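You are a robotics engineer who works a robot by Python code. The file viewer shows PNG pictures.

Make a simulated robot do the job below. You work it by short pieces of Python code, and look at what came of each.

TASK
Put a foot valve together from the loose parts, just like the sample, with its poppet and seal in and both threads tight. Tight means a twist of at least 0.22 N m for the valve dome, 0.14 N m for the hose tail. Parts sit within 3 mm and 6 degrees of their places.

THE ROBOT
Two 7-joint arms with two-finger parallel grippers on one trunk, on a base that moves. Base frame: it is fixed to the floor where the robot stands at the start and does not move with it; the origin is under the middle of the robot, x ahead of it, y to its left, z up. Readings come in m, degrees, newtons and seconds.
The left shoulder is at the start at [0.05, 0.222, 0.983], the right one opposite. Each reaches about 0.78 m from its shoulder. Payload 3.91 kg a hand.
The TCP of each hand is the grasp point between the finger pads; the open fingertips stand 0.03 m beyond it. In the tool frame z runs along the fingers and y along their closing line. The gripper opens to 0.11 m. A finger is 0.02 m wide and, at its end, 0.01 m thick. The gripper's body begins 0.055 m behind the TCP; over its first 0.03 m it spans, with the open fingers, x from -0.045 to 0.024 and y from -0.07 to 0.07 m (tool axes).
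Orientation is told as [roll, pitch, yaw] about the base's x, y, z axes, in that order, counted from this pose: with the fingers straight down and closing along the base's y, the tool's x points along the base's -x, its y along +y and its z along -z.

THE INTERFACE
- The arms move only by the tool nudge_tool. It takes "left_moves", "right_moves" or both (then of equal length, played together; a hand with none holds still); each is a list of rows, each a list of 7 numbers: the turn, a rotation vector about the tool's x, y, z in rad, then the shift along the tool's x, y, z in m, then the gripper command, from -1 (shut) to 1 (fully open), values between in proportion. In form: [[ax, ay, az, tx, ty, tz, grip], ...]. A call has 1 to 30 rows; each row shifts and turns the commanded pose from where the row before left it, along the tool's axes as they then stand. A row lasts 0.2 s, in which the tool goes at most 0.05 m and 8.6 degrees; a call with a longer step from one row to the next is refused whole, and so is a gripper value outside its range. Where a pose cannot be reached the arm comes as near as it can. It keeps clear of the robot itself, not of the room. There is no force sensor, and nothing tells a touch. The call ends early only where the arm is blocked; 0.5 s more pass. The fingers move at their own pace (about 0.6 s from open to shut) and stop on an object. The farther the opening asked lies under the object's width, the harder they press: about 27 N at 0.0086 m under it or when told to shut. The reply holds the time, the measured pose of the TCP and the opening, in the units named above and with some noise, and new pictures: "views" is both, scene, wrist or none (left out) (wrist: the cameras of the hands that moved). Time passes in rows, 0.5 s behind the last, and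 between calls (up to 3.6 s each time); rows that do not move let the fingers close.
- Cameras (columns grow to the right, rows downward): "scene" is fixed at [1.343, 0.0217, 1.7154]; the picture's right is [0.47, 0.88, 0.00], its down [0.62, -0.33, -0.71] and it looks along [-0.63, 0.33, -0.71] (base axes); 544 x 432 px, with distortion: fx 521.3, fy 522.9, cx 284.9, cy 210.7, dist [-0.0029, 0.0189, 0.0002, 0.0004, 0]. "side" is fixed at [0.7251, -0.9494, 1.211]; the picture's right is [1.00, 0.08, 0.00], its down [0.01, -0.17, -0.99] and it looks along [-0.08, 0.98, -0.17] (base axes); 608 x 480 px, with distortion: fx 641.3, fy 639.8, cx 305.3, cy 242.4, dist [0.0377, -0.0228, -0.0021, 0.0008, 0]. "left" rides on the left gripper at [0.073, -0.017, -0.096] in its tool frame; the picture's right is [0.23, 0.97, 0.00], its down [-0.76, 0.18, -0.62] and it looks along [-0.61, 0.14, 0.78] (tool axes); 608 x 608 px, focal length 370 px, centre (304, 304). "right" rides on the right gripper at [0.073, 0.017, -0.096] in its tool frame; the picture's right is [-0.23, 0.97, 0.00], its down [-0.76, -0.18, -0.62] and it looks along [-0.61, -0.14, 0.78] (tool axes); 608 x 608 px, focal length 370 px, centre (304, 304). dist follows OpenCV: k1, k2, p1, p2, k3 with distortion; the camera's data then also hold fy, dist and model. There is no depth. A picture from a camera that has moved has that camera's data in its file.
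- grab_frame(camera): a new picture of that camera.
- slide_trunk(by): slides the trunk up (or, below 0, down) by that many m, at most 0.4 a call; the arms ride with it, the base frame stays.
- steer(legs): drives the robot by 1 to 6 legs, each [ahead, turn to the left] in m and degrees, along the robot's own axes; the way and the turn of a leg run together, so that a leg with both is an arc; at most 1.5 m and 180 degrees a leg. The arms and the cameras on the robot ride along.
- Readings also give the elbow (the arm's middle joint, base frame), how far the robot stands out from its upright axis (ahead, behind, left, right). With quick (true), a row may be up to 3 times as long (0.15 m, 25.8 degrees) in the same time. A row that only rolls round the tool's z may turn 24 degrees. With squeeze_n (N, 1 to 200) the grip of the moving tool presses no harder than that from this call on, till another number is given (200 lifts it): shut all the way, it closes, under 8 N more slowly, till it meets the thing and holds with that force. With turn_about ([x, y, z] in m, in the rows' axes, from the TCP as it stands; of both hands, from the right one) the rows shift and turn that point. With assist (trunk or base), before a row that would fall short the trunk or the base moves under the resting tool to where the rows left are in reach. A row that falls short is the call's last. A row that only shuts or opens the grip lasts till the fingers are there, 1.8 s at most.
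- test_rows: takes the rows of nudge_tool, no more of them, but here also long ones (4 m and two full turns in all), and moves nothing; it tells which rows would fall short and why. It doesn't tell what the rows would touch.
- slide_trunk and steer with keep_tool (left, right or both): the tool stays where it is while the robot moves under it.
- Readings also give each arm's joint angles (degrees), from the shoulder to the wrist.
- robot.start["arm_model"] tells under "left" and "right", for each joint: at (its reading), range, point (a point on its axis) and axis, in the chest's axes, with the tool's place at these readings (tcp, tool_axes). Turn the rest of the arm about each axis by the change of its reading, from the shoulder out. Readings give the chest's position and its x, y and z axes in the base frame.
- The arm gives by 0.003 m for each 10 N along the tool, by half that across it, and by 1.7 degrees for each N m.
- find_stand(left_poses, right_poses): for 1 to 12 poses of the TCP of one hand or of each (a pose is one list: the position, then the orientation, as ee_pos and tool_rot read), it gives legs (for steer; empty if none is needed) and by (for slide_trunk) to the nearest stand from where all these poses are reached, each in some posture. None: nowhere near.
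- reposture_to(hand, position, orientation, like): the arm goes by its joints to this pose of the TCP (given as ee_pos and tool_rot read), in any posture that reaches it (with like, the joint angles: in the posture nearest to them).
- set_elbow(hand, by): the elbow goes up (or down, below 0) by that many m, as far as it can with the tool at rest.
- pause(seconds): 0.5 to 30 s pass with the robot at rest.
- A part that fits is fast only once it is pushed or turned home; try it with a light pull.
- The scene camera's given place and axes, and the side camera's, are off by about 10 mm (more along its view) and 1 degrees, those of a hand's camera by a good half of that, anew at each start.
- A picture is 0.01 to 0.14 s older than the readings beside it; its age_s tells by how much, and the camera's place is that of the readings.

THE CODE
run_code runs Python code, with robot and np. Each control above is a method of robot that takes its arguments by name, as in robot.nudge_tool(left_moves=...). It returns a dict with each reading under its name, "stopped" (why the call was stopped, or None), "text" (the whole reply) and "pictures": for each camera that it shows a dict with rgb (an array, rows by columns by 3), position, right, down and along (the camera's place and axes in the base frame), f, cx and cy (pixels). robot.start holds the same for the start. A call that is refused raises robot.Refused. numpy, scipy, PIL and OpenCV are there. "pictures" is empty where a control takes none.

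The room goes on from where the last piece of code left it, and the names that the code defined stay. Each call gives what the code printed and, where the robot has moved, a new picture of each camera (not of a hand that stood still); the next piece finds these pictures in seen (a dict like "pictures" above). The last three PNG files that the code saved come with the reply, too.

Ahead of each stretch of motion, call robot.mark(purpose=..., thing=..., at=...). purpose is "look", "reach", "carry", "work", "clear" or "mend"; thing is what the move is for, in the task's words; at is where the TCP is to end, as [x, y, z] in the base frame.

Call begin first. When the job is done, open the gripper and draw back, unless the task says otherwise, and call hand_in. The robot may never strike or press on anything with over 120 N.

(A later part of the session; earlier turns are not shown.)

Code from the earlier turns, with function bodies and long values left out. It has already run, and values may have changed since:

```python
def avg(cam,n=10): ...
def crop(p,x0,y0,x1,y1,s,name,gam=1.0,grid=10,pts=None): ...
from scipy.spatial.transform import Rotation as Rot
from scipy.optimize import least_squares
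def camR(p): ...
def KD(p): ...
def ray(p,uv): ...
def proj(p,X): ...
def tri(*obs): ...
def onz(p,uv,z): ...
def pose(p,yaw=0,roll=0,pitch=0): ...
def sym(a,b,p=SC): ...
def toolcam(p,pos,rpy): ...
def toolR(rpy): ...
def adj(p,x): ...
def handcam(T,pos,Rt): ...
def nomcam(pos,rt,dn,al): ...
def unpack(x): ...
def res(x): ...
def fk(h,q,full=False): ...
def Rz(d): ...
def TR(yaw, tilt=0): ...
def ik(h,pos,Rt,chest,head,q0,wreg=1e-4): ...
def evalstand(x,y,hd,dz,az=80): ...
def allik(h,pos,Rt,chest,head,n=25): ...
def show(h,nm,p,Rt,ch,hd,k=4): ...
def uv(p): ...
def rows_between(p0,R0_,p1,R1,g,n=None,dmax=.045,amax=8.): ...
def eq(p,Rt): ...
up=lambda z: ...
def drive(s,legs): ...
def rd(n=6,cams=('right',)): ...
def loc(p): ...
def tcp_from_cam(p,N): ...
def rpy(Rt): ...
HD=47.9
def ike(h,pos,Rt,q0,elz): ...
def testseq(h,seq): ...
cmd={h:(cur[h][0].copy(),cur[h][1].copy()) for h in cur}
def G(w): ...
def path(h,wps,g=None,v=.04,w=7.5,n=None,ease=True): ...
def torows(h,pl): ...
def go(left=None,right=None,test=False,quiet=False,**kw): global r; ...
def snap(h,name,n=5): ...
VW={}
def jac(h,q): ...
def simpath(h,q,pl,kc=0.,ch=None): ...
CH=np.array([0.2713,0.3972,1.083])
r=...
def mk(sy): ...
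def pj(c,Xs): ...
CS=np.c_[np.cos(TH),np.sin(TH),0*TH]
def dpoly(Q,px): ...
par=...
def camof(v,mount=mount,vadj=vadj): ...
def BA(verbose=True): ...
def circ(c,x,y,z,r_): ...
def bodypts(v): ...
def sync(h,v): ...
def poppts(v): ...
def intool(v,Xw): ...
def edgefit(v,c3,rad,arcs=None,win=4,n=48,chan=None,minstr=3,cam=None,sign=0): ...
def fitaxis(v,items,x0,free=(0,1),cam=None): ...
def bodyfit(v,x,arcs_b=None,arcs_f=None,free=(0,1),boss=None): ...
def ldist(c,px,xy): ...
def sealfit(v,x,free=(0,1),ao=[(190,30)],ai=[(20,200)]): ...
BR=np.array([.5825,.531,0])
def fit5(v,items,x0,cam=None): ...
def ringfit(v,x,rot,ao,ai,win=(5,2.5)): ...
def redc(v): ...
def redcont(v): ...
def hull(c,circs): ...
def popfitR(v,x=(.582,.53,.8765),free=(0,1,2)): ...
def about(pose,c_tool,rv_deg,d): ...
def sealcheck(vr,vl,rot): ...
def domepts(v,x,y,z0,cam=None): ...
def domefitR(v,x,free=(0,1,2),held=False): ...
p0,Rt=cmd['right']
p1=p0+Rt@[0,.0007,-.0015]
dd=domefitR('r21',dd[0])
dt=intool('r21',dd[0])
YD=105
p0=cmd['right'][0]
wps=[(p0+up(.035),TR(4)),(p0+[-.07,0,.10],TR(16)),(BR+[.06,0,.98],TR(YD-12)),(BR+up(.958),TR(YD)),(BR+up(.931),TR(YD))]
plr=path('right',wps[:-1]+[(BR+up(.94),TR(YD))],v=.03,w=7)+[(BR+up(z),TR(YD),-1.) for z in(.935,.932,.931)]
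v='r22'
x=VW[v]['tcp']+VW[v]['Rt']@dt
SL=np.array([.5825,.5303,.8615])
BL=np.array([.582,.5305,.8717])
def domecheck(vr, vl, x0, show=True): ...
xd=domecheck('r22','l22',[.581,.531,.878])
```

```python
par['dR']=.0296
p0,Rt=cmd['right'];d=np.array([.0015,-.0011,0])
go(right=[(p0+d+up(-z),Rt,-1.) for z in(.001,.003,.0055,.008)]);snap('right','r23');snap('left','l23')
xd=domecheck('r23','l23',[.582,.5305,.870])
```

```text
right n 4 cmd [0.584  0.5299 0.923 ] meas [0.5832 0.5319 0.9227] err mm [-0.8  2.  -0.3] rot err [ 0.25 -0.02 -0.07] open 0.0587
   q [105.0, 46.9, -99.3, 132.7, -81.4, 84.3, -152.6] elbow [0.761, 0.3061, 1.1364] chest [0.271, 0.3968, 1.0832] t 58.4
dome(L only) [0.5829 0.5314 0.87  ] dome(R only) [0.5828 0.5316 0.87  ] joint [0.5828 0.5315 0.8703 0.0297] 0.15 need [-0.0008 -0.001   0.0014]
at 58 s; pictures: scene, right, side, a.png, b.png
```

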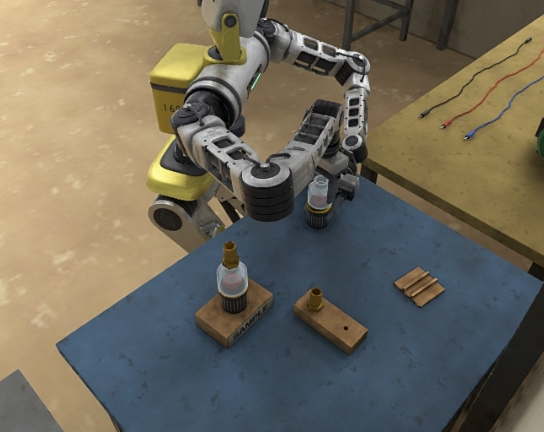

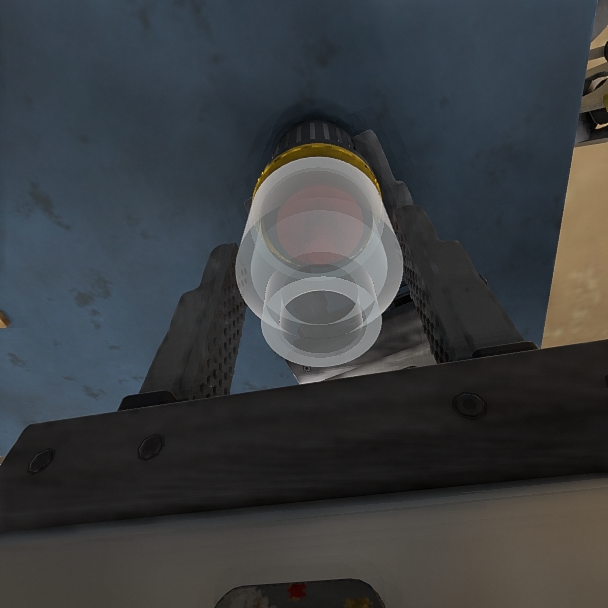

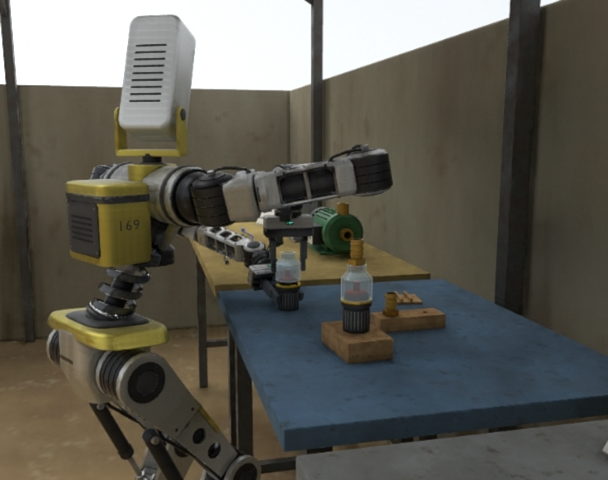

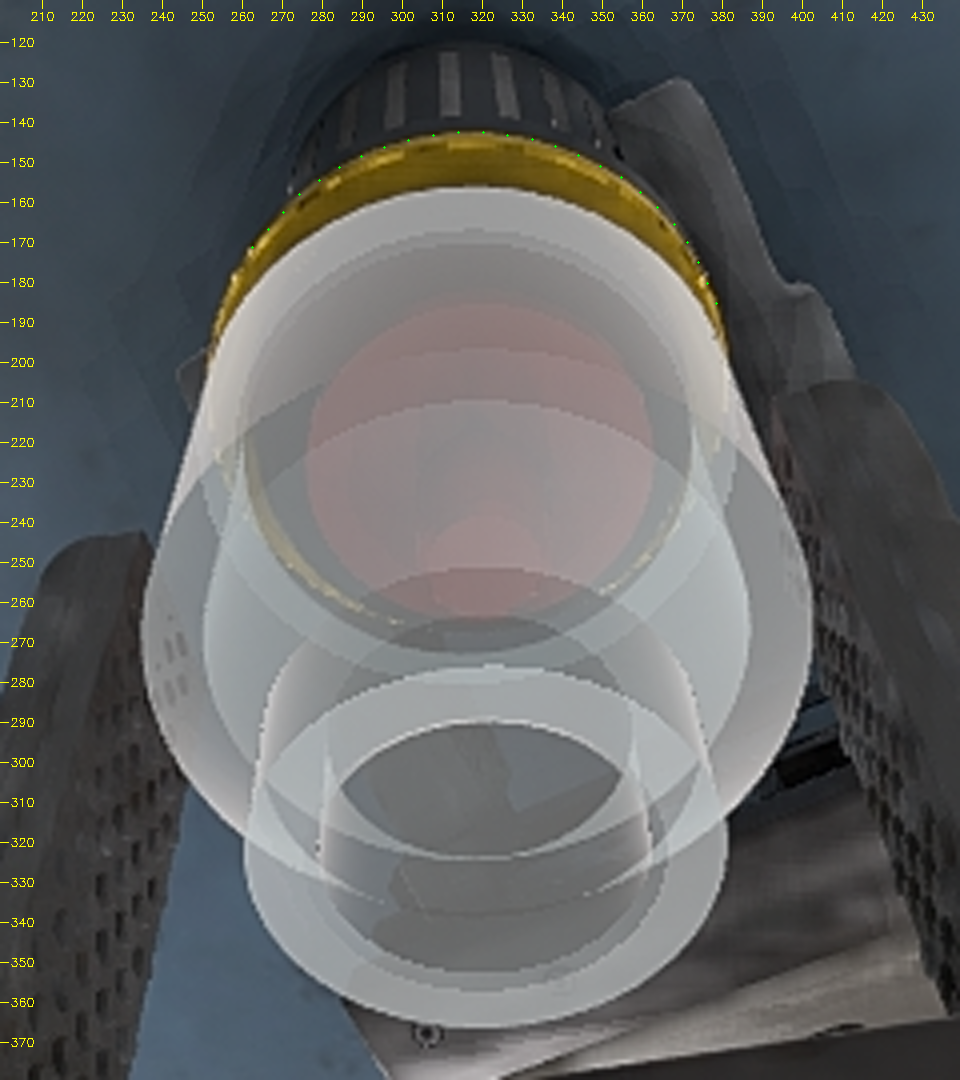

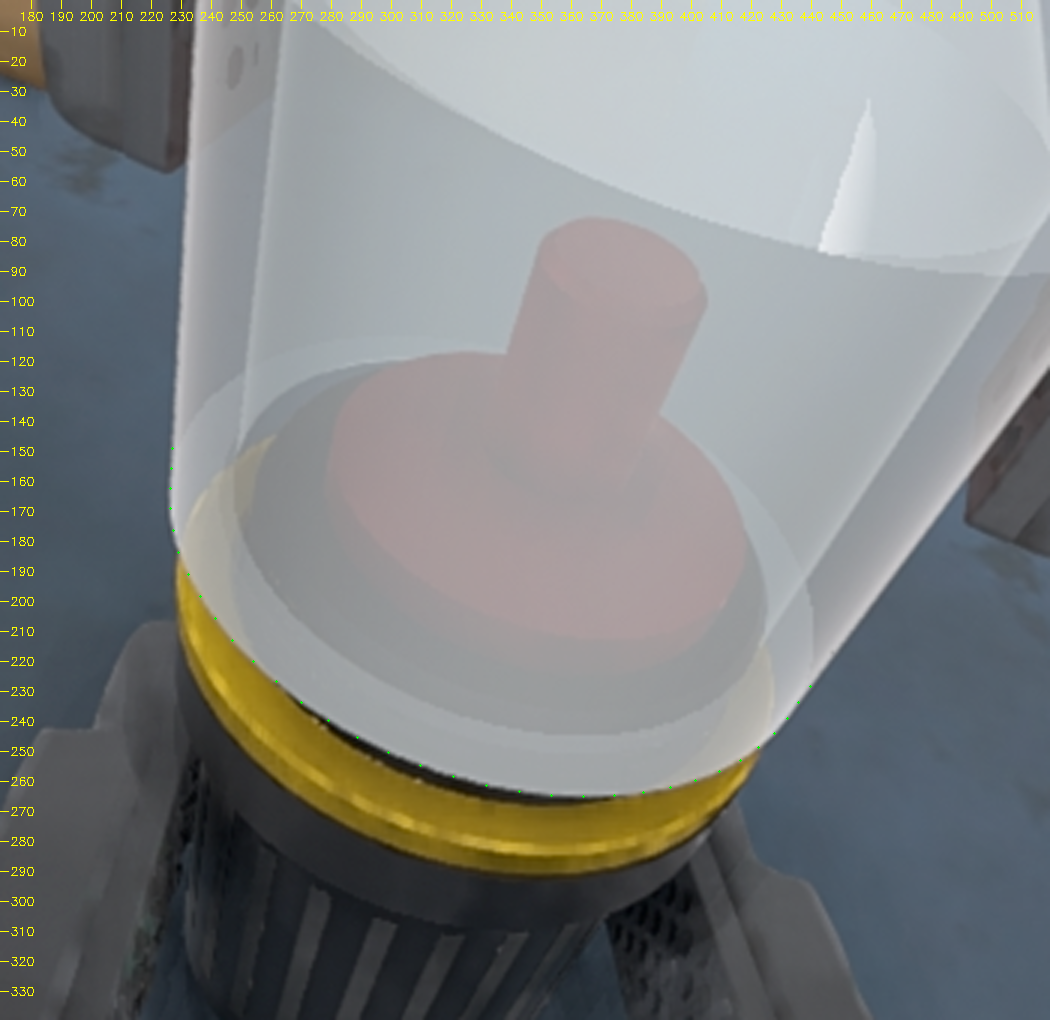

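```python
p0,Rt=cmd['right'];d=np.array([-.0007,-.0009,0])
go(right=[(p0+d+up(-z),Rt,-1.) for z in(.001,.003,.005,.007)]);snap('right','r24');snap('left','l24')
xd=domecheck('r24','l24',[.582,.5305,.865])
```

```text
right n 4 cmd [0.5833 0.529  0.916 ] meas [0.5821 0.5292 0.9197] err mm [-1.2  0.2  3.7] rot err [0.29 0.02 0.07] open 0.0587
   q [104.5, 47.1, -99.5, 133.0, -82.1, 84.0, -152.5] elbow [0.7626, 0.3019, 1.1349] chest [0.272, 0.3959, 1.0832] t 59.5
dome(L only) [0.5827 0.5285 0.865 ] dome(R only) [0.583 0.528 0.865] joint [0.583  0.528  0.8655 0.0305] 0.18 need [-0.001   0.0025  0.0062]
at 60 s; pictures: scene, side, a.png, b.png
```

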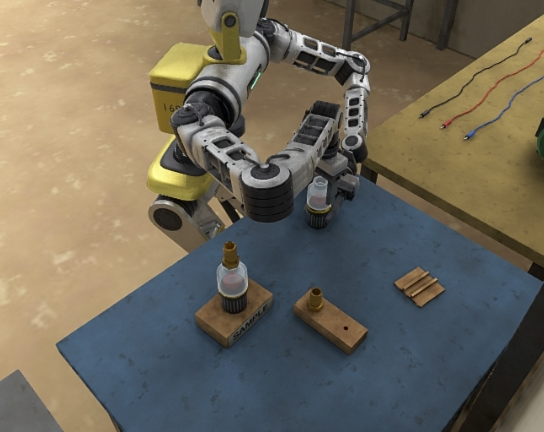

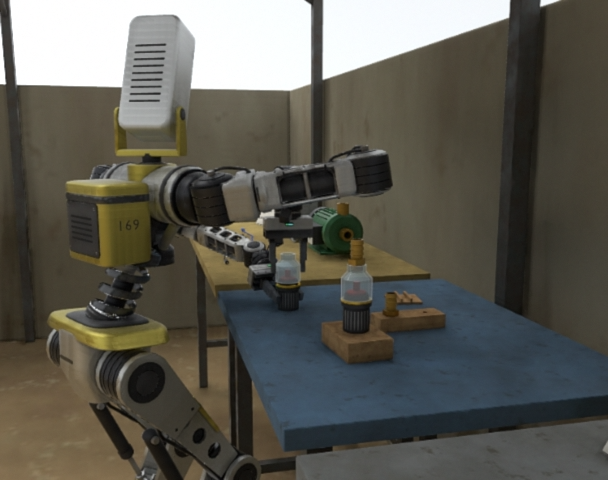

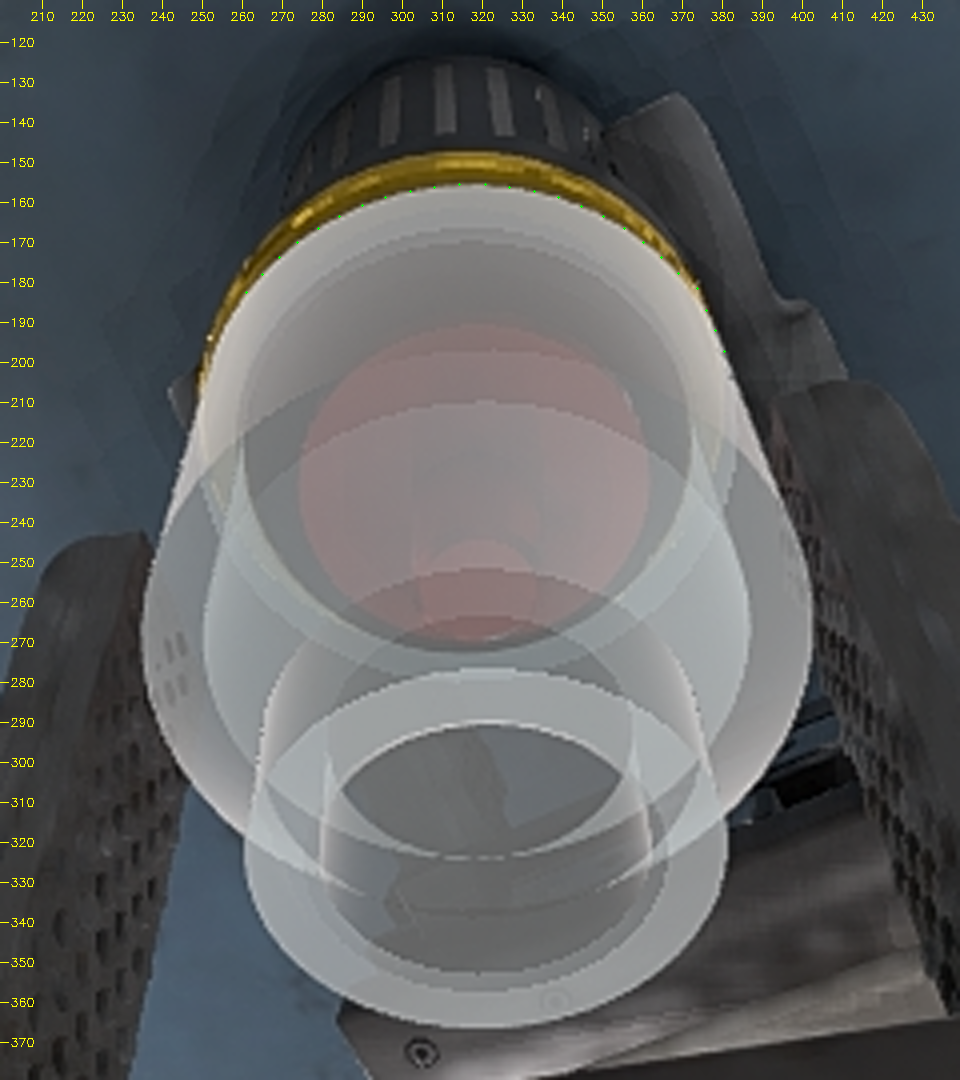

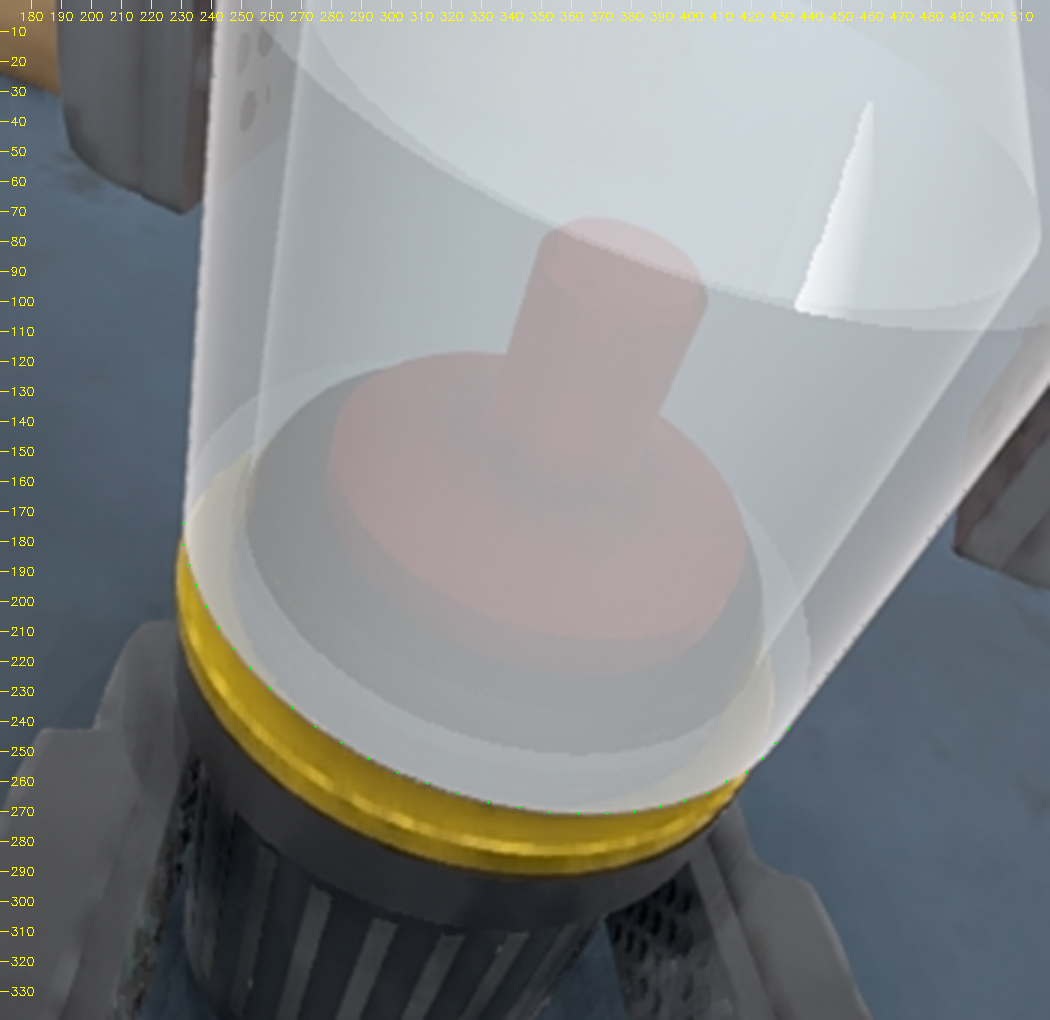

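```python
xd=domecheck('r24','l24',[.582,.5305,.8672],show=False)
def domez(vl,z0):
    x=np.r_[BL[:2],z0]
    for win in(6,2.5):
        eo=edgefit(vl,x,par['dR'],arcs=[(60,165)],win=win,sign=-1,n=72);x,m,n=fitaxis(vl,[(0,par['dR'],eo)],x,(2,))
    return round(float(x[2]),5),m,fitaxis(vl,[(0,par['dR'],eo)],x,(0,2))[0]
print(domez('l24',.867))
def screw(deg,dz,g=-1.,step=20.,ct=np.zeros(3)):
    "clockwise (seen from above) about the tool's own z"
    n=int(np.ceil(abs(deg)/step));wt=np.ones(n+1);wt[0]=wt[-1]=.5;t=np.cumsum(wt)/wt.sum();p,Rt=cmd['right']
    return [(p+Rt@[0,0,dz*k],Rt@Rot.from_rotvec([0,0,np.radians(deg)*k]).as_matrix(),g) for k in t]
print(go(right=screw(310,.002),test=True),r['text'].split('\n')[11:13])
```

```text
dome(L only) [0.5822 0.5302 0.8672] dome(R only) [0.5821 0.5304 0.8672] joint [0.5821 0.5303 0.8675 0.0297] 0.12 need [-0.0001  0.0002  0.0042]
(0.86766, 0.1, array([0.582 , 0.5305, 0.8676]))
every row is in reach ["right joints allow a turn about the tool's z of: [340.0, -20.0]", 'trunk travel left (down, up): [-0.324, 0.158]']
at 60 s; pictures: scene, side
```

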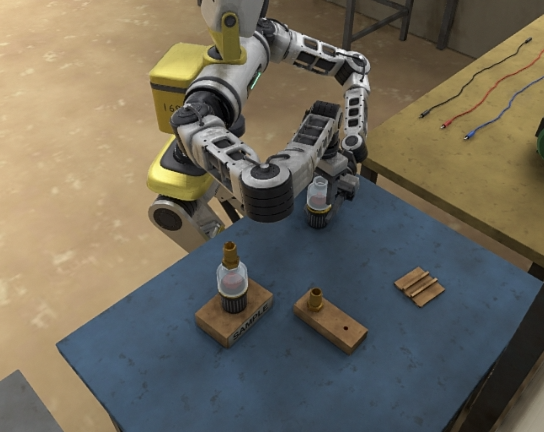

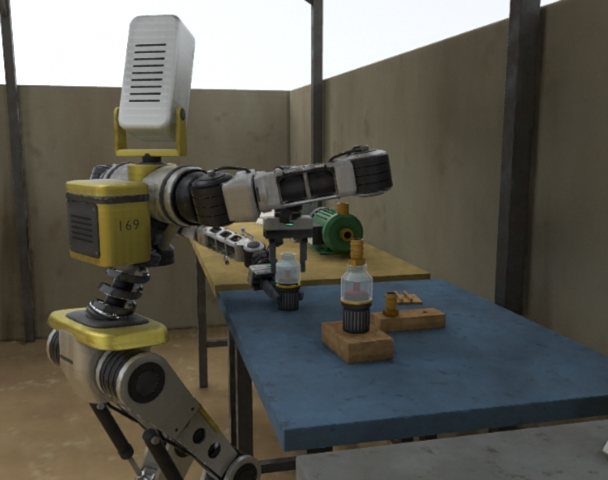

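```python
robot.mark(purpose='work',thing='valve dome',at=[.582,.5305,.914])
def roll(deg,g=-1.,step=18.):
    n=int(np.ceil(abs(deg)/step));wt=np.ones(n+1);wt[0]=wt[-1]=.5;t=np.cumsum(wt)/wt.sum();p,Rt=cmd['right']
    return [(p,Rt@Rot.from_rotvec([0,0,np.radians(deg)*k]).as_matrix(),g) for k in t]
_torows=torows
def torows(h,pl): return [[0. if abs(x)<1e-9 else x for x in row] for row in _torows(h,pl)]
go(right=roll(170));snap('right','r25');snap('left','l25')
print(domez('l25',.865),r['right_tool_rot'],r['left_tool_rot'],r['left_ee_pos'])
crop(VW['l25'],170,100,470,380,3,'b.png',.7)
```

```text
right n 11 cmd [0.5833 0.529  0.916 ] meas [0.5816 0.5311 0.9175] err mm [-1.7  2.1  1.5] rot err [ 0.2   0.19 -0.07] open 0.0587
   q [111.2, 45.8, -106.5, 132.7, -79.9, 79.2, 16.8] elbow [0.7553, 0.3036, 1.1555] chest [0.2696, 0.3975, 1.0833] t 62.1
(0.86582, 1.32, array([0.5829, 0.5305, 0.8654])) [0.0, 0.4, -65.0] [-1.1, 70.7, 120.7] [0.5744, 0.5444, 0.8363]
at 62 s; pictures: scene, right, side, b.png
```

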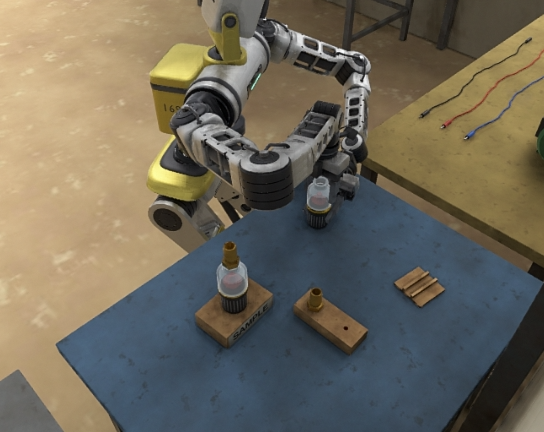

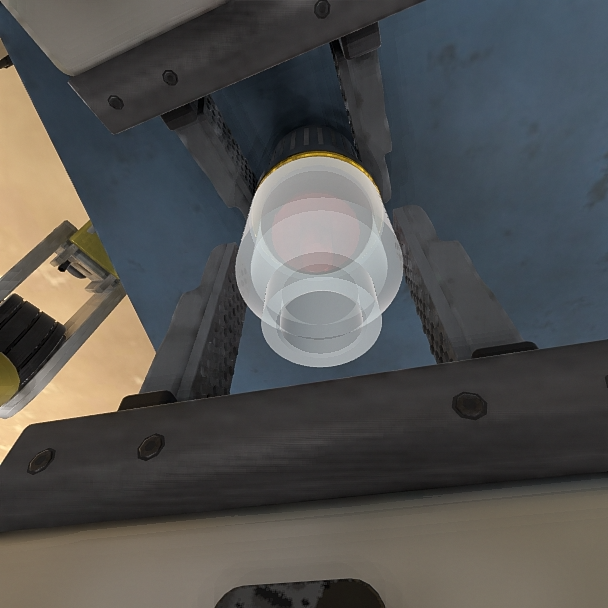

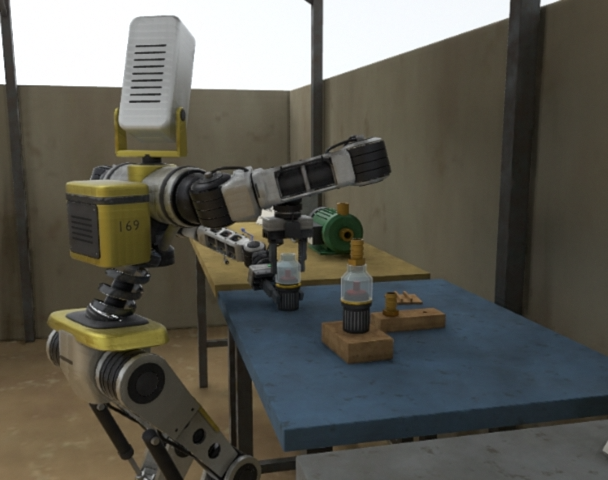

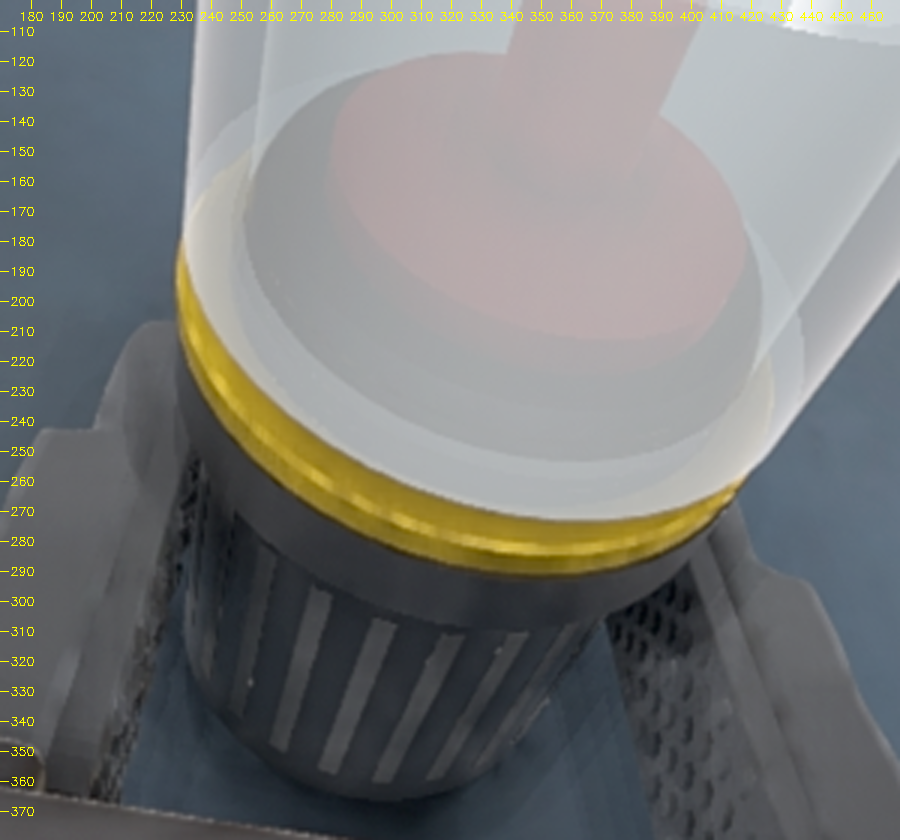

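```python
def domeedge(vl):
    b=VW[vl]['rgb'][...,2].astype(float);pts=[]
    for u_ in range(270,400,4):
        col=b[215:300,u_-1:u_+2].mean(1);g=-np.gradient(col);i=g.argmax();w=np.clip(g[i-2:i+3],0,None);pts.append((u_,215+w@np.arange(i-2,i+3)/w.sum()))
    pts=np.array(pts);a=fitaxis(vl,[(0,par['dR'],pts)],np.r_[BL[:2],.865],(2,));return round(float(a[0][2]),5),a[1],pts[[8,20,30],1].round(2)
print(domeedge('l24'),domeedge('l25'))
go(right=roll(146));snap('right','r26');snap('left','l26')
print(domeedge('l26'),r['right_tool_rot'],r['left_tool_rot'],r['left_ee_pos'])
crop(VW['l26'],170,100,470,380,3,'b.png',.7)
```

```text
(0.8676, 0.09, array([257.14, 270.2 , 268.51])) (0.86587, 1.02, array([259.77, 272.47, 270.3 ]))
right n 10 cmd [0.5833 0.529  0.916 ] meas [0.5821 0.5286 0.9174] err mm [-1.2 -0.4  1.4] rot err [ 0.07 -0.17  0.05] open 0.0587
   q [119.0, 43.6, -115.1, 132.9, -77.5, 73.3, 161.8] elbow [0.7459, 0.3058, 1.1886] chest [0.2716, 0.3968, 1.083] t 64.4
(0.86657, 1.69, array([262.2 , 274.8 , 272.24])) [-0.1, 0.3, 149.1] [-1.6, 70.9, 120.1] [0.5738, 0.5445, 0.8362]
at 64 s; pictures: scene, right, side, b.png
```

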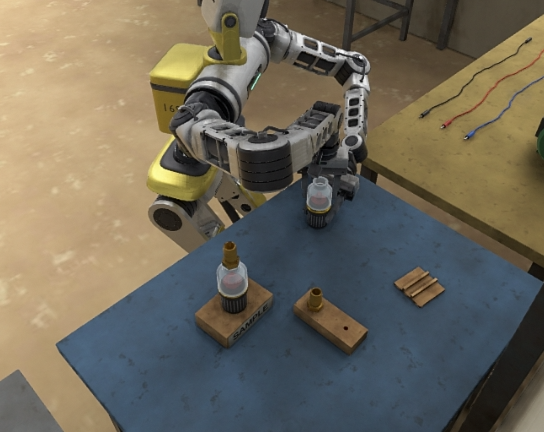

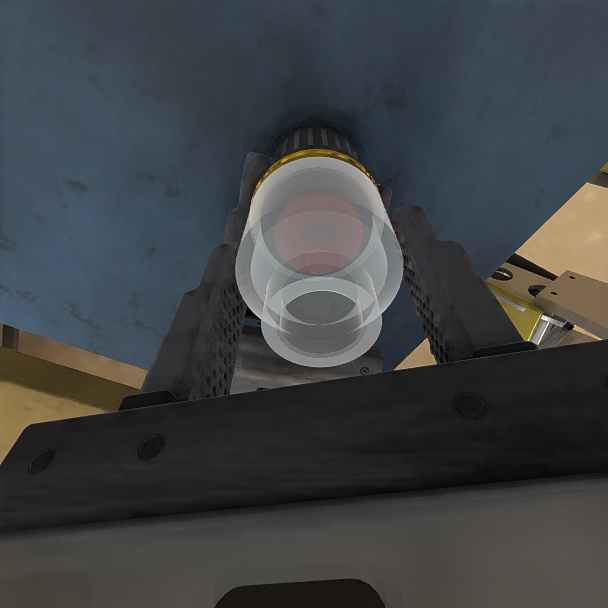

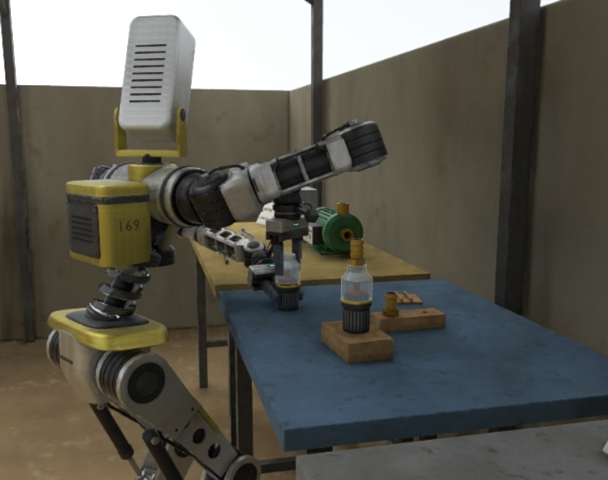

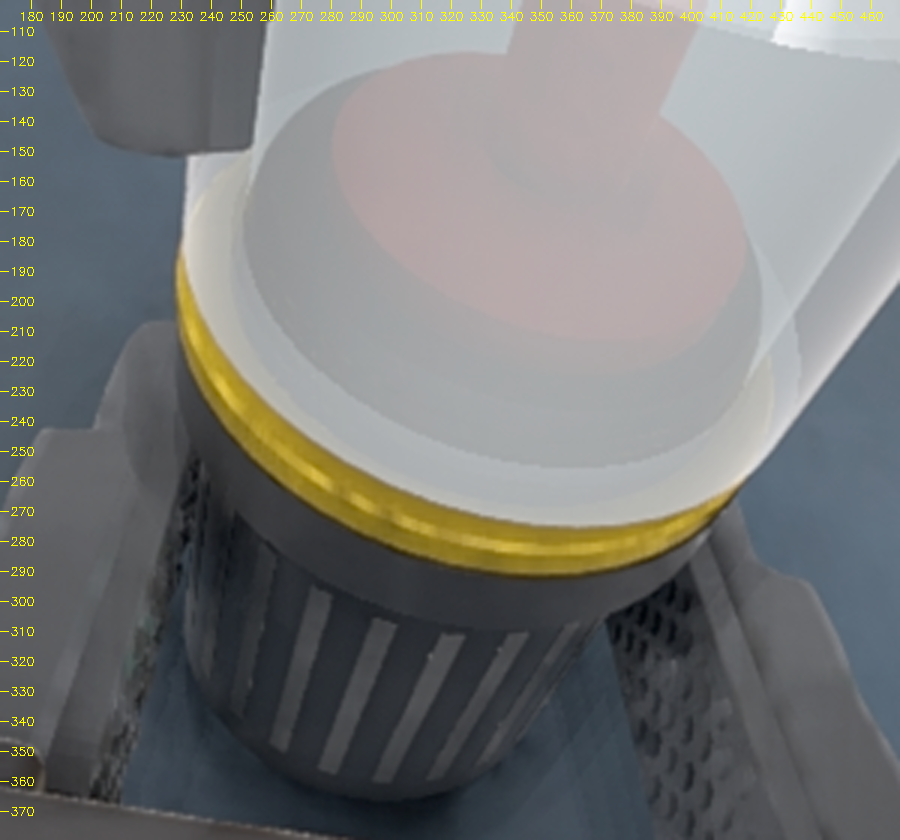

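```python
CL=camof('l24')
def domeedge(vl):
    b=VW[vl]['rgb'][...,2].astype(float);pts=[]
    for u_ in range(270,400,4):
        col=b[215:300,u_-1:u_+2].mean(1);g=-np.gradient(col);i=g.argmax();w=np.clip(g[i-2:i+3],0,None);pts.append((u_,215+w@np.arange(i-2,i+3)/w.sum()))
    pts=np.array(pts);a=fitaxis(vl,[(0,par['dR'],pts)],np.r_[BL[:2],.865],(2,),cam=CL);return round(float(a[0][2]),5),a[1],pts[[8,20,30],1].round(2)
print([domeedge(v)[0] for v in('l24','l25','l26')])
def regrip(back,wopen,lift=.0015,press=.0015,**kw):
    p,Rt=cmd['right'];g=G(wopen);p1=p+up(lift)
    pl=[(p1,Rt,g)]
    n=int(np.ceil(back/23.));wt=np.ones(n+1);wt[0]=wt[-1]=.5;t=np.cumsum(wt)/wt.sum()
    pl=[(p+up(lift/2),Rt,g),(p1,Rt,g)]+[(p1,Rt@Rot.from_rotvec([0,0,-np.radians(back)*k]).as_matrix(),g) for k in t]
    Re=pl[-1][1];pl+=[(p1,Re,-1.)]*3+[(p1-up(press),Re,-1.)]
    return go(right=pl,**kw)
regrip(322,.071);snap('left','l27');print(domeedge('l27'))
go(right=roll(322));snap('right','r28');snap('left','l28')
print(domeedge('l28'),r['right_tool_rot'],r['left_tool_rot'],r['left_ee_pos'])
crop(VW['l28'],170,100,470,380,3,'b.png',.7)
```

```text
[0.8676, 0.86672, 0.86591]
right n 21 cmd [0.5833 0.529  0.916 ] meas [0.582  0.5295 0.9159] err mm [-1.3  0.5 -0.1] rot err [-0.17 -0.12 -0.28] open 0.0581
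   q [103.4, 47.0, -98.8, 133.0, -82.6, 84.8, -157.9] elbow [0.7641, 0.3047, 1.129] chest [0.2718, 0.3968, 1.0834] t 69.9
(0.8659, 0.07, array([262.17, 274.79, 272.28]))
right n 19 cmd [0.5833 0.529  0.916 ] meas [0.5831 0.5295 0.9144] err mm [-0.2  0.5 -1.6] rot err [ 0.25 -0.35 -0.19] open 0.0581
   q [117.8, 43.9, -114.5, 133.3, -78.6, 73.7, 162.5] elbow [0.7539, 0.3032, 1.1826] chest [0.2702, 0.3966, 1.0833] t 74.1
(0.86427, 0.11, array([267.16, 278.73, 275.21])) [-0.3, 0.2, 148.9] [-1.9, 71.0, 119.7] [0.5734, 0.5448, 0.8368]
at 74 s; pictures: scene, side, b.png
```

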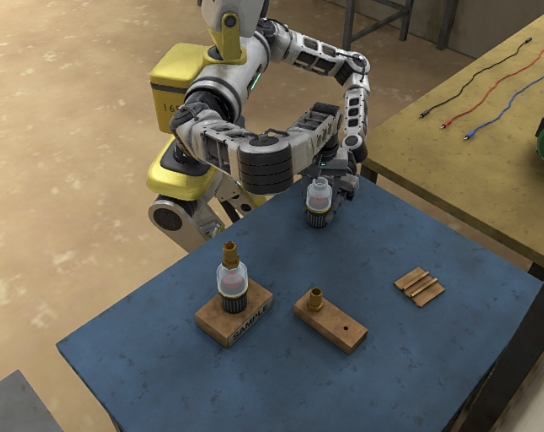

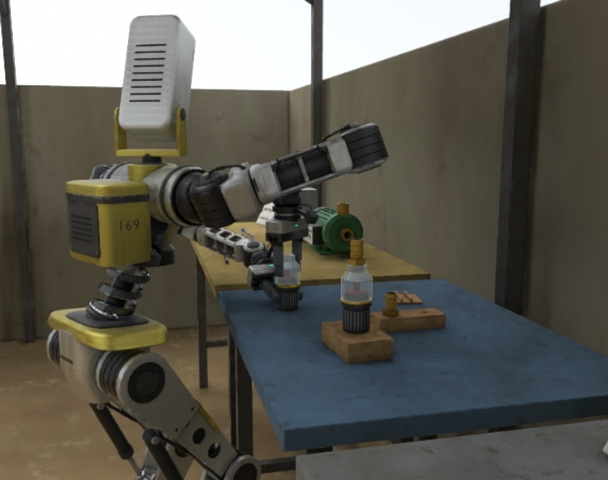

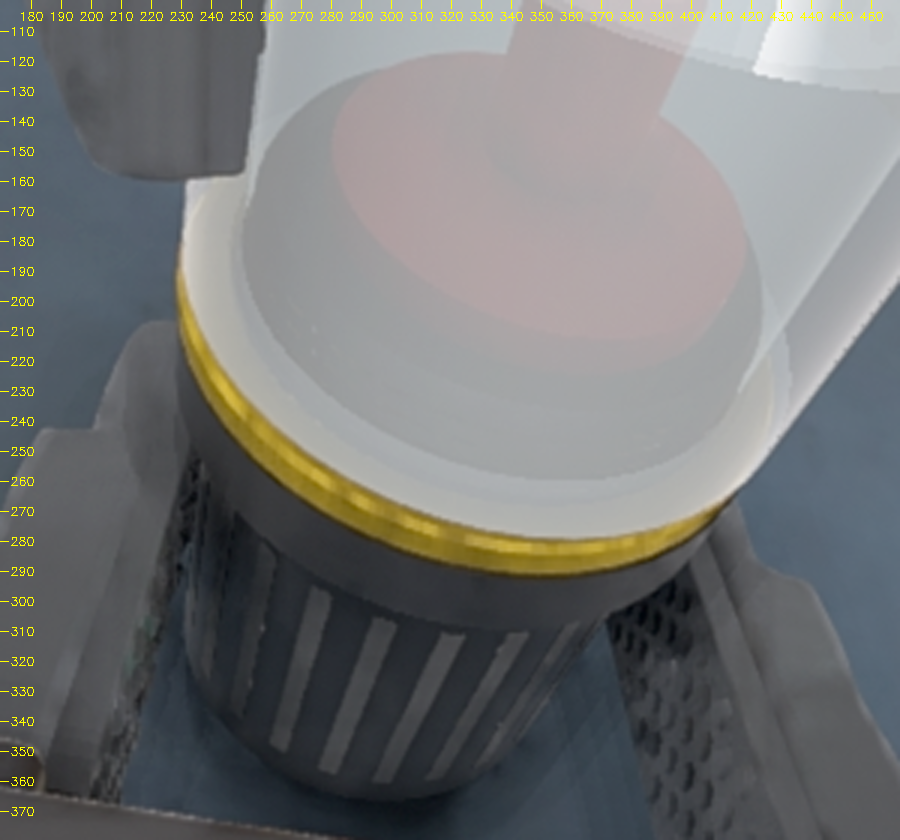

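```python
regrip(322,.071,lift=0.,press=.002)
go(right=roll(322));snap('right','r29');snap('left','l29')
print(domeedge('l29'),r['right_tool_rot'],r['left_tool_rot'],r['left_ee_pos'])
crop(VW['l29'],170,100,470,380,3,'b.png',.7)
```

```text
right n 21 cmd [0.5833 0.529  0.914 ] meas [0.5827 0.5293 0.9139] err mm [-0.6  0.3 -0.1] rot err [ 0.21 -0.03 -0.2 ] open 0.0582
   q [103.0, 47.3, -99.2, 133.1, -83.4, 84.1, -158.0] elbow [0.7636, 0.3015, 1.1302] chest [0.2696, 0.3963, 1.0851] t 79.7
right n 19 cmd [0.5833 0.529  0.914 ] meas [0.5822 0.53   0.9124] err mm [-1.1  1.  -1.6] rot err [ 0.39  0.05 -0.13] open 0.0582
   q [116.2, 44.5, -113.2, 133.2, -79.3, 74.4, 162.4] elbow [0.7518, 0.3068, 1.1747] chest [0.271, 0.3962, 1.0828] t 83.9
(0.86254, 0.15, array([271.88, 283.17, 278.05])) [-0.3, -0.2, 148.9] [-1.5, 71.1, 120.1] [0.5732, 0.5449, 0.8369]
at 84 s; pictures: scene, side, b.png
```

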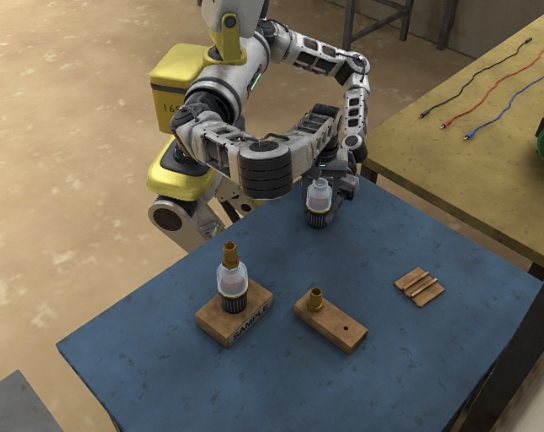

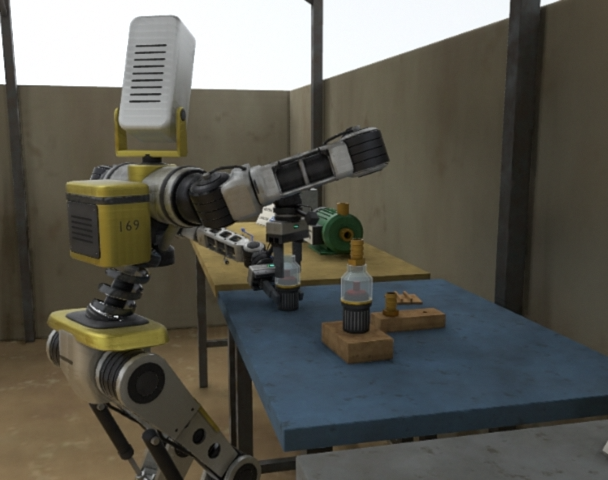

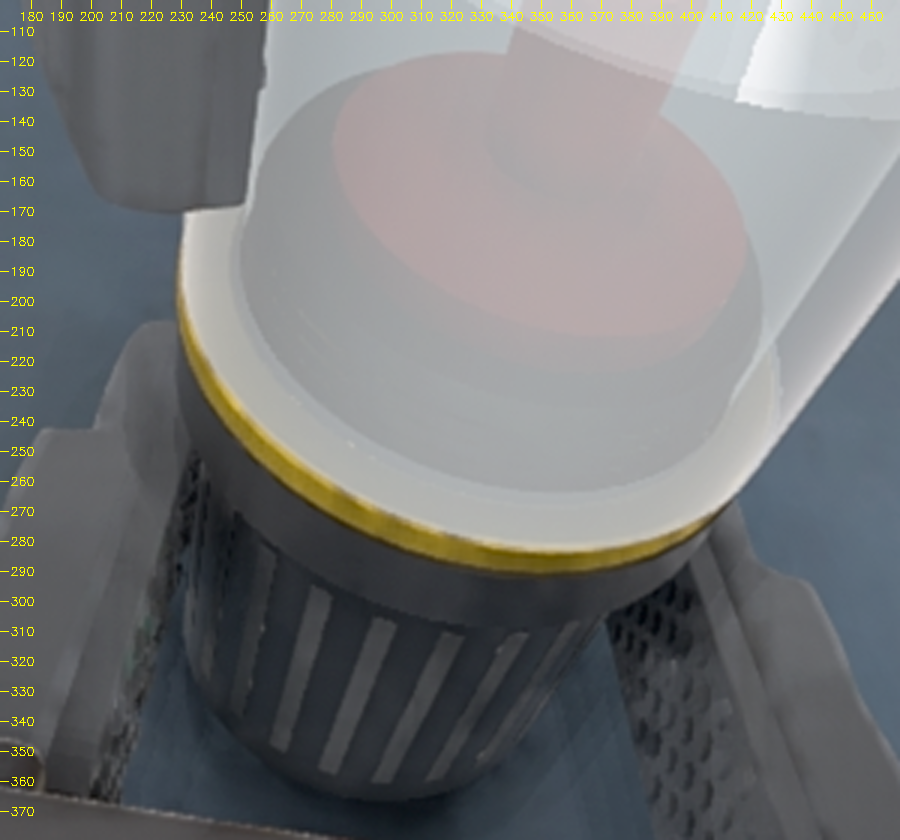

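```python
regrip(322,.071,lift=0.,press=.0012)
def ribs(v):
    c=CL;a=np.radians(np.arange(70,150,.1));Q=pj(c,np.c_[BL[0]+.0259*np.cos(a),BL[1]+.0259*np.sin(a),0*a+.828])
    from scipy.ndimage import map_coordinates
    s=map_coordinates(VW[v]['rgb'].mean(2),[Q[:,1],Q[:,0]],order=1);s=s-np.polyval(np.polyfit(a,s,2),a)
    return round(float(np.degrees(np.angle((s*np.hanning(len(a))*np.exp(1j*20*a)).sum()))/20),2)
print([ribs(v) for v in('l18','l25','l28','l29')])
LOG=[]
def step(deg,nm,st=15.):
    go(right=roll(deg,step=st));snap('left',nm,3)
    lag=(r['right_tool_rot'][2]-rpy(cmd['right'][1])[2]+180)%360-180
    print('  ->',nm,domeedge(nm),'lag',round(lag,2),'ribs',ribs(nm),'left yaw',np.degrees(Rot.from_matrix(VW[nm]['Rt']@VW['l24']['Rt'].T).as_rotvec()).round(2));return lag
lag=step(100,'l30')
if lag<.3: lag=step(60,'l31')
```

```text
right n 21 cmd [0.5833 0.529  0.9128] meas [0.5824 0.5289 0.9132] err mm [-0.9 -0.1  0.4] rot err [ 0.05  0.23 -0.26] open 0.0584
   q [102.8, 47.2, -98.6, 132.9, -82.9, 84.6, -158.1] elbow [0.7639, 0.3036, 1.1267] chest [0.2714, 0.3968, 1.0805] t 89.5
[3.71, 3.82, 3.63, 3.93]
right n 8 cmd [0.5833 0.529  0.9128] meas [0.5815 0.5288 0.9112] err mm [-1.8 -0.2 -1.6] rot err [ 0.37  0.08 -0.37] open 0.0584
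   q [106.4, 46.8, -102.1, 133.2, -82.0, 82.0, -58.1] elbow [0.7634, 0.304, 1.1357] chest [0.2713, 0.3969, 1.0792] t 91.5
  -> l30 (0.86203, 0.14, array([273.37, 284.15, 279.03])) lag -0.4 ribs 3.87 left yaw [ 0.    0.   -0.07]
right n 5 cmd [0.5833 0.529  0.9128] meas [0.5832 0.5295 0.9118] err mm [-0.1  0.5 -1. ] rot err [-0.15  0.    0.82] open 0.0588
   q [107.9, 46.1, -104.8, 132.9, -82.0, 80.4, 0.6] elbow [0.7593, 0.3105, 1.147] chest [0.2707, 0.3962, 1.0831] t 92.8
  -> l31 (0.86144, 0.09, array([275.06, 285.86, 280.27])) lag 0.9 ribs 2.23 left yaw [ 0.1   0.22 -1.  ]
at 93 s; pictures: scene, right, side
```

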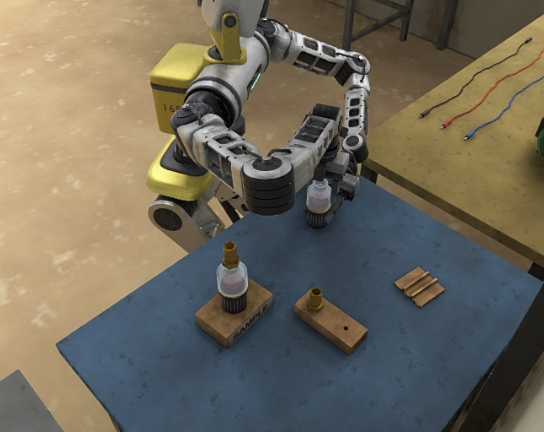

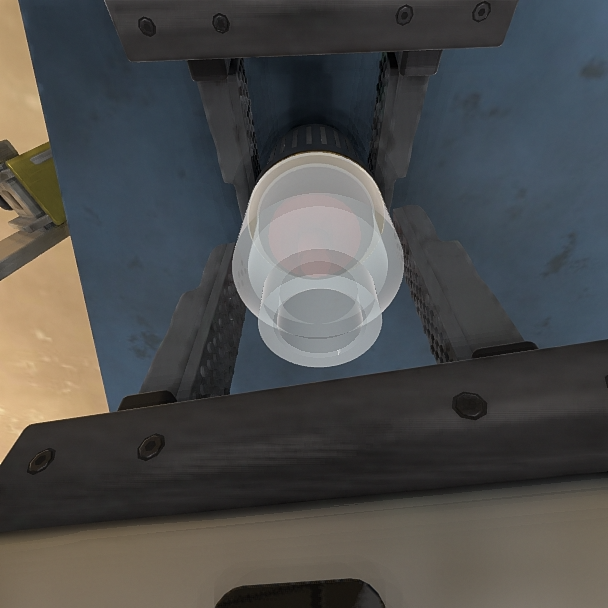

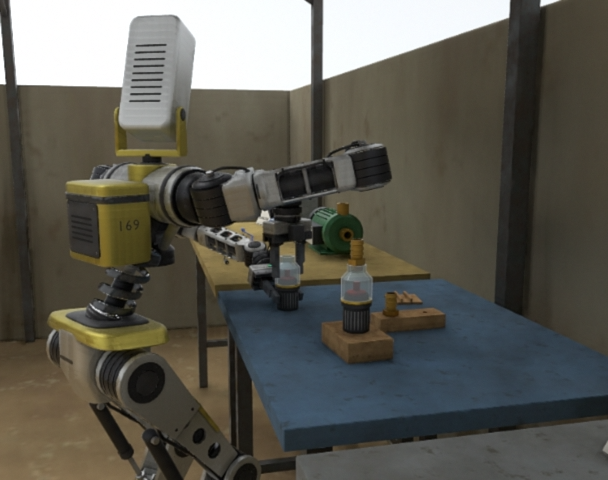

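```python
snap('right','r31')
TAIL=np.array([par['tx'],par['ty'],0]);ST=np.array([par['stx'],par['sty'],par['stz']])
def clear(q):
    pts=(Rz(HD)@fk('right',q,True)[2].T).T+CH;best=9
    for a,b in((pts[1],pts[3]),(pts[3],pts[5])):
        for t in np.linspace(0,1,30):
            p=a+(b-a)*t;h=np.linalg.norm((p-ST)[:2]);best=min(best,np.hypot(max(h-.012,0),max(p[2]-ST[2],0)))
    return round(best,3)
p0,Rt=cmd['right'];y0=rpy(Rt)[2];print(y0)
YT=30
wps=[(p0+up(.03),Rt),(p0+[.01,-.005,.062],TR(y0+8)),(p0+[.1,-.06,.075],TR(y0+40)),(TAIL+[-.03,.02,.96],TR(YT-8)),(TAIL+up(.925),TR(YT))]
pl=path('right',wps+[(TAIL+up(.8825),TR(YT))],g=G(.045),v=.035)
for (q,el),p in list(zip(simpath('right',r['right_joint angles'],pl),pl))[::2]+[(simpath('right',r['right_joint angles'],pl)[-1],pl[-1])]: print(p[0],q.round(),el.round(3),clear(q))
print(clear([101.7,75.1,-108.4,90.9,-87,83.1,-107.3]),go(right=pl,test=True))
```

```text
-48.99999999999998
[0.5833 0.529  0.9283] [ 110.   47. -103.  133.  -79.   82.    1.] [0.759 0.303 1.154] 0.138
[0.5968 0.5221 0.9765] [115.  50. -98. 131. -70.  88. -14.] [0.756 0.281 1.168] 0.143
[0.6335 0.5001 0.985 ] [115.  58. -97. 130. -71.  93. -36.] [0.756 0.24  1.154] 0.127
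[0.6791 0.4716 0.9878] [114.  68. -96. 127. -73.  97. -62.] [0.749 0.195 1.135] 0.115
[0.7264 0.4422 0.9822] [113.  76. -97. 123. -76. 100. -88.] [0.738 0.159 1.117] 0.111
[0.7753 0.4113 0.9656] [ 111.   82.  -98.  117.  -81.  100. -115.] [0.725 0.132 1.102] 0.101
[0.8169 0.3838 0.9257] [ 107.   86. -102.  112.  -87.   95. -137.] [0.715 0.115 1.09 ] 0.084
[0.8169 0.3838 0.8825] [ 103.   87. -105.  112.  -90.   87. -137.] [0.714 0.114 1.086] 0.063
[0.8169 0.3838 0.8825] [ 103.   87. -105.  112.  -90.   87. -137.] [0.714 0.114 1.086] 0.063
0.075 every row is in reach
at 93 s; pictures: scene, side
```

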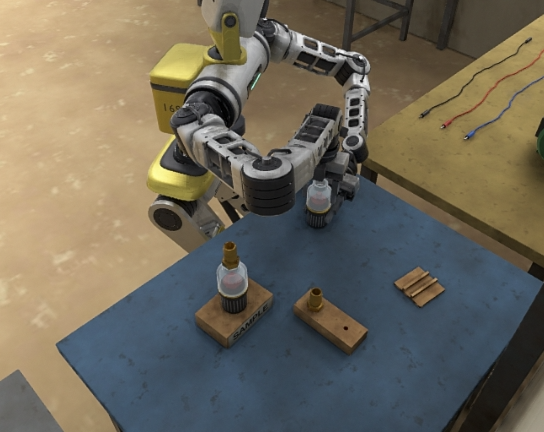

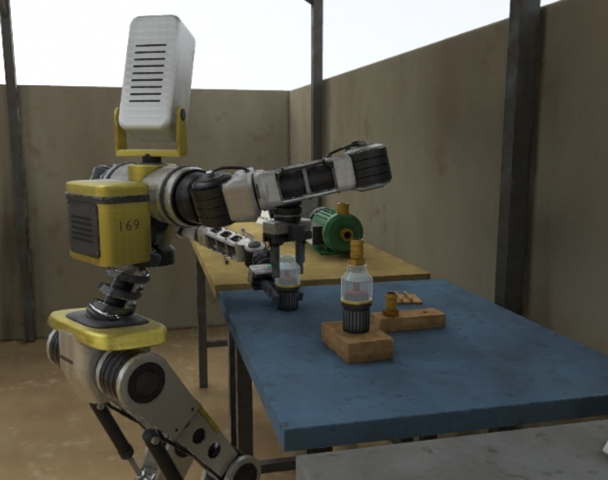

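```python
robot.mark(purpose='clear',thing='valve dome',at=list(p0+up(.06)))
go(right=[(p0,Rt,G(.074)),(p0,Rt,G(.074)),(p0+up(.008),Rt,G(.074)),(p0+up(.03),Rt,G(.074))]);snap('left','l32');snap('right','r32')
print(domeedge('l32'),ribs('l32'),np.degrees(Rot.from_matrix(VW['l32']['Rt']@VW['l24']['Rt'].T).as_rotvec()).round(2))
robot.mark(purpose='reach',thing='hose tail',at=list(TAIL+up(.884)))
pl=path('right',wps[1:],v=.033,w=7);pl=[(a,b,G(.074) if i<3 else G(.042)) for i,(a,b,g) in enumerate(pl)]
go(right=pl);snap('right','r33');print(clear(r['right_joint angles']))
def tailpts(v,x): return np.vstack([circ(camof(v),*x,par['tro']),circ(camof(v),*x,par['tri'])])
crop(VW['r33'],230,130,410,310,5,'a.png',.7,pts=tailpts('r33',TAIL+up(par['tz'])))
crop(VW['l32'],170,0,540,380,3,'b.png',.8)
```

```text
right n 4 cmd [0.5833 0.529  0.9428] meas [0.5839 0.5298 0.9421] err mm [ 0.6  0.8 -0.7] rot err [-0.09 -0.02 -0.28] open 0.0745
   q [112.7, 46.4, -102.6, 132.0, -75.6, 82.8, 0.1] elbow [0.7583, 0.2999, 1.165] chest [0.2717, 0.3971, 1.0814] t 94.3
(0.86144, 0.09, array([275.05, 285.85, 280.32])) 2.24 [ 0.2   0.21 -0.01]
right n 14 cmd [0.8169 0.3838 0.925 ] meas [0.8174 0.3827 0.9235] err mm [ 0.5 -1.1 -1.5] rot err [-0.19 -0.08 -0.12] open 0.0421
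   q [104.1, 86.4, -98.8, 111.4, -87.3, 94.7, -137.0] elbow [0.714, 0.1149, 1.0894] chest [0.2711, 0.3971, 1.0842] t 97.6
0.082
at 98 s; pictures: scene, right, side, a.png, b.png
```

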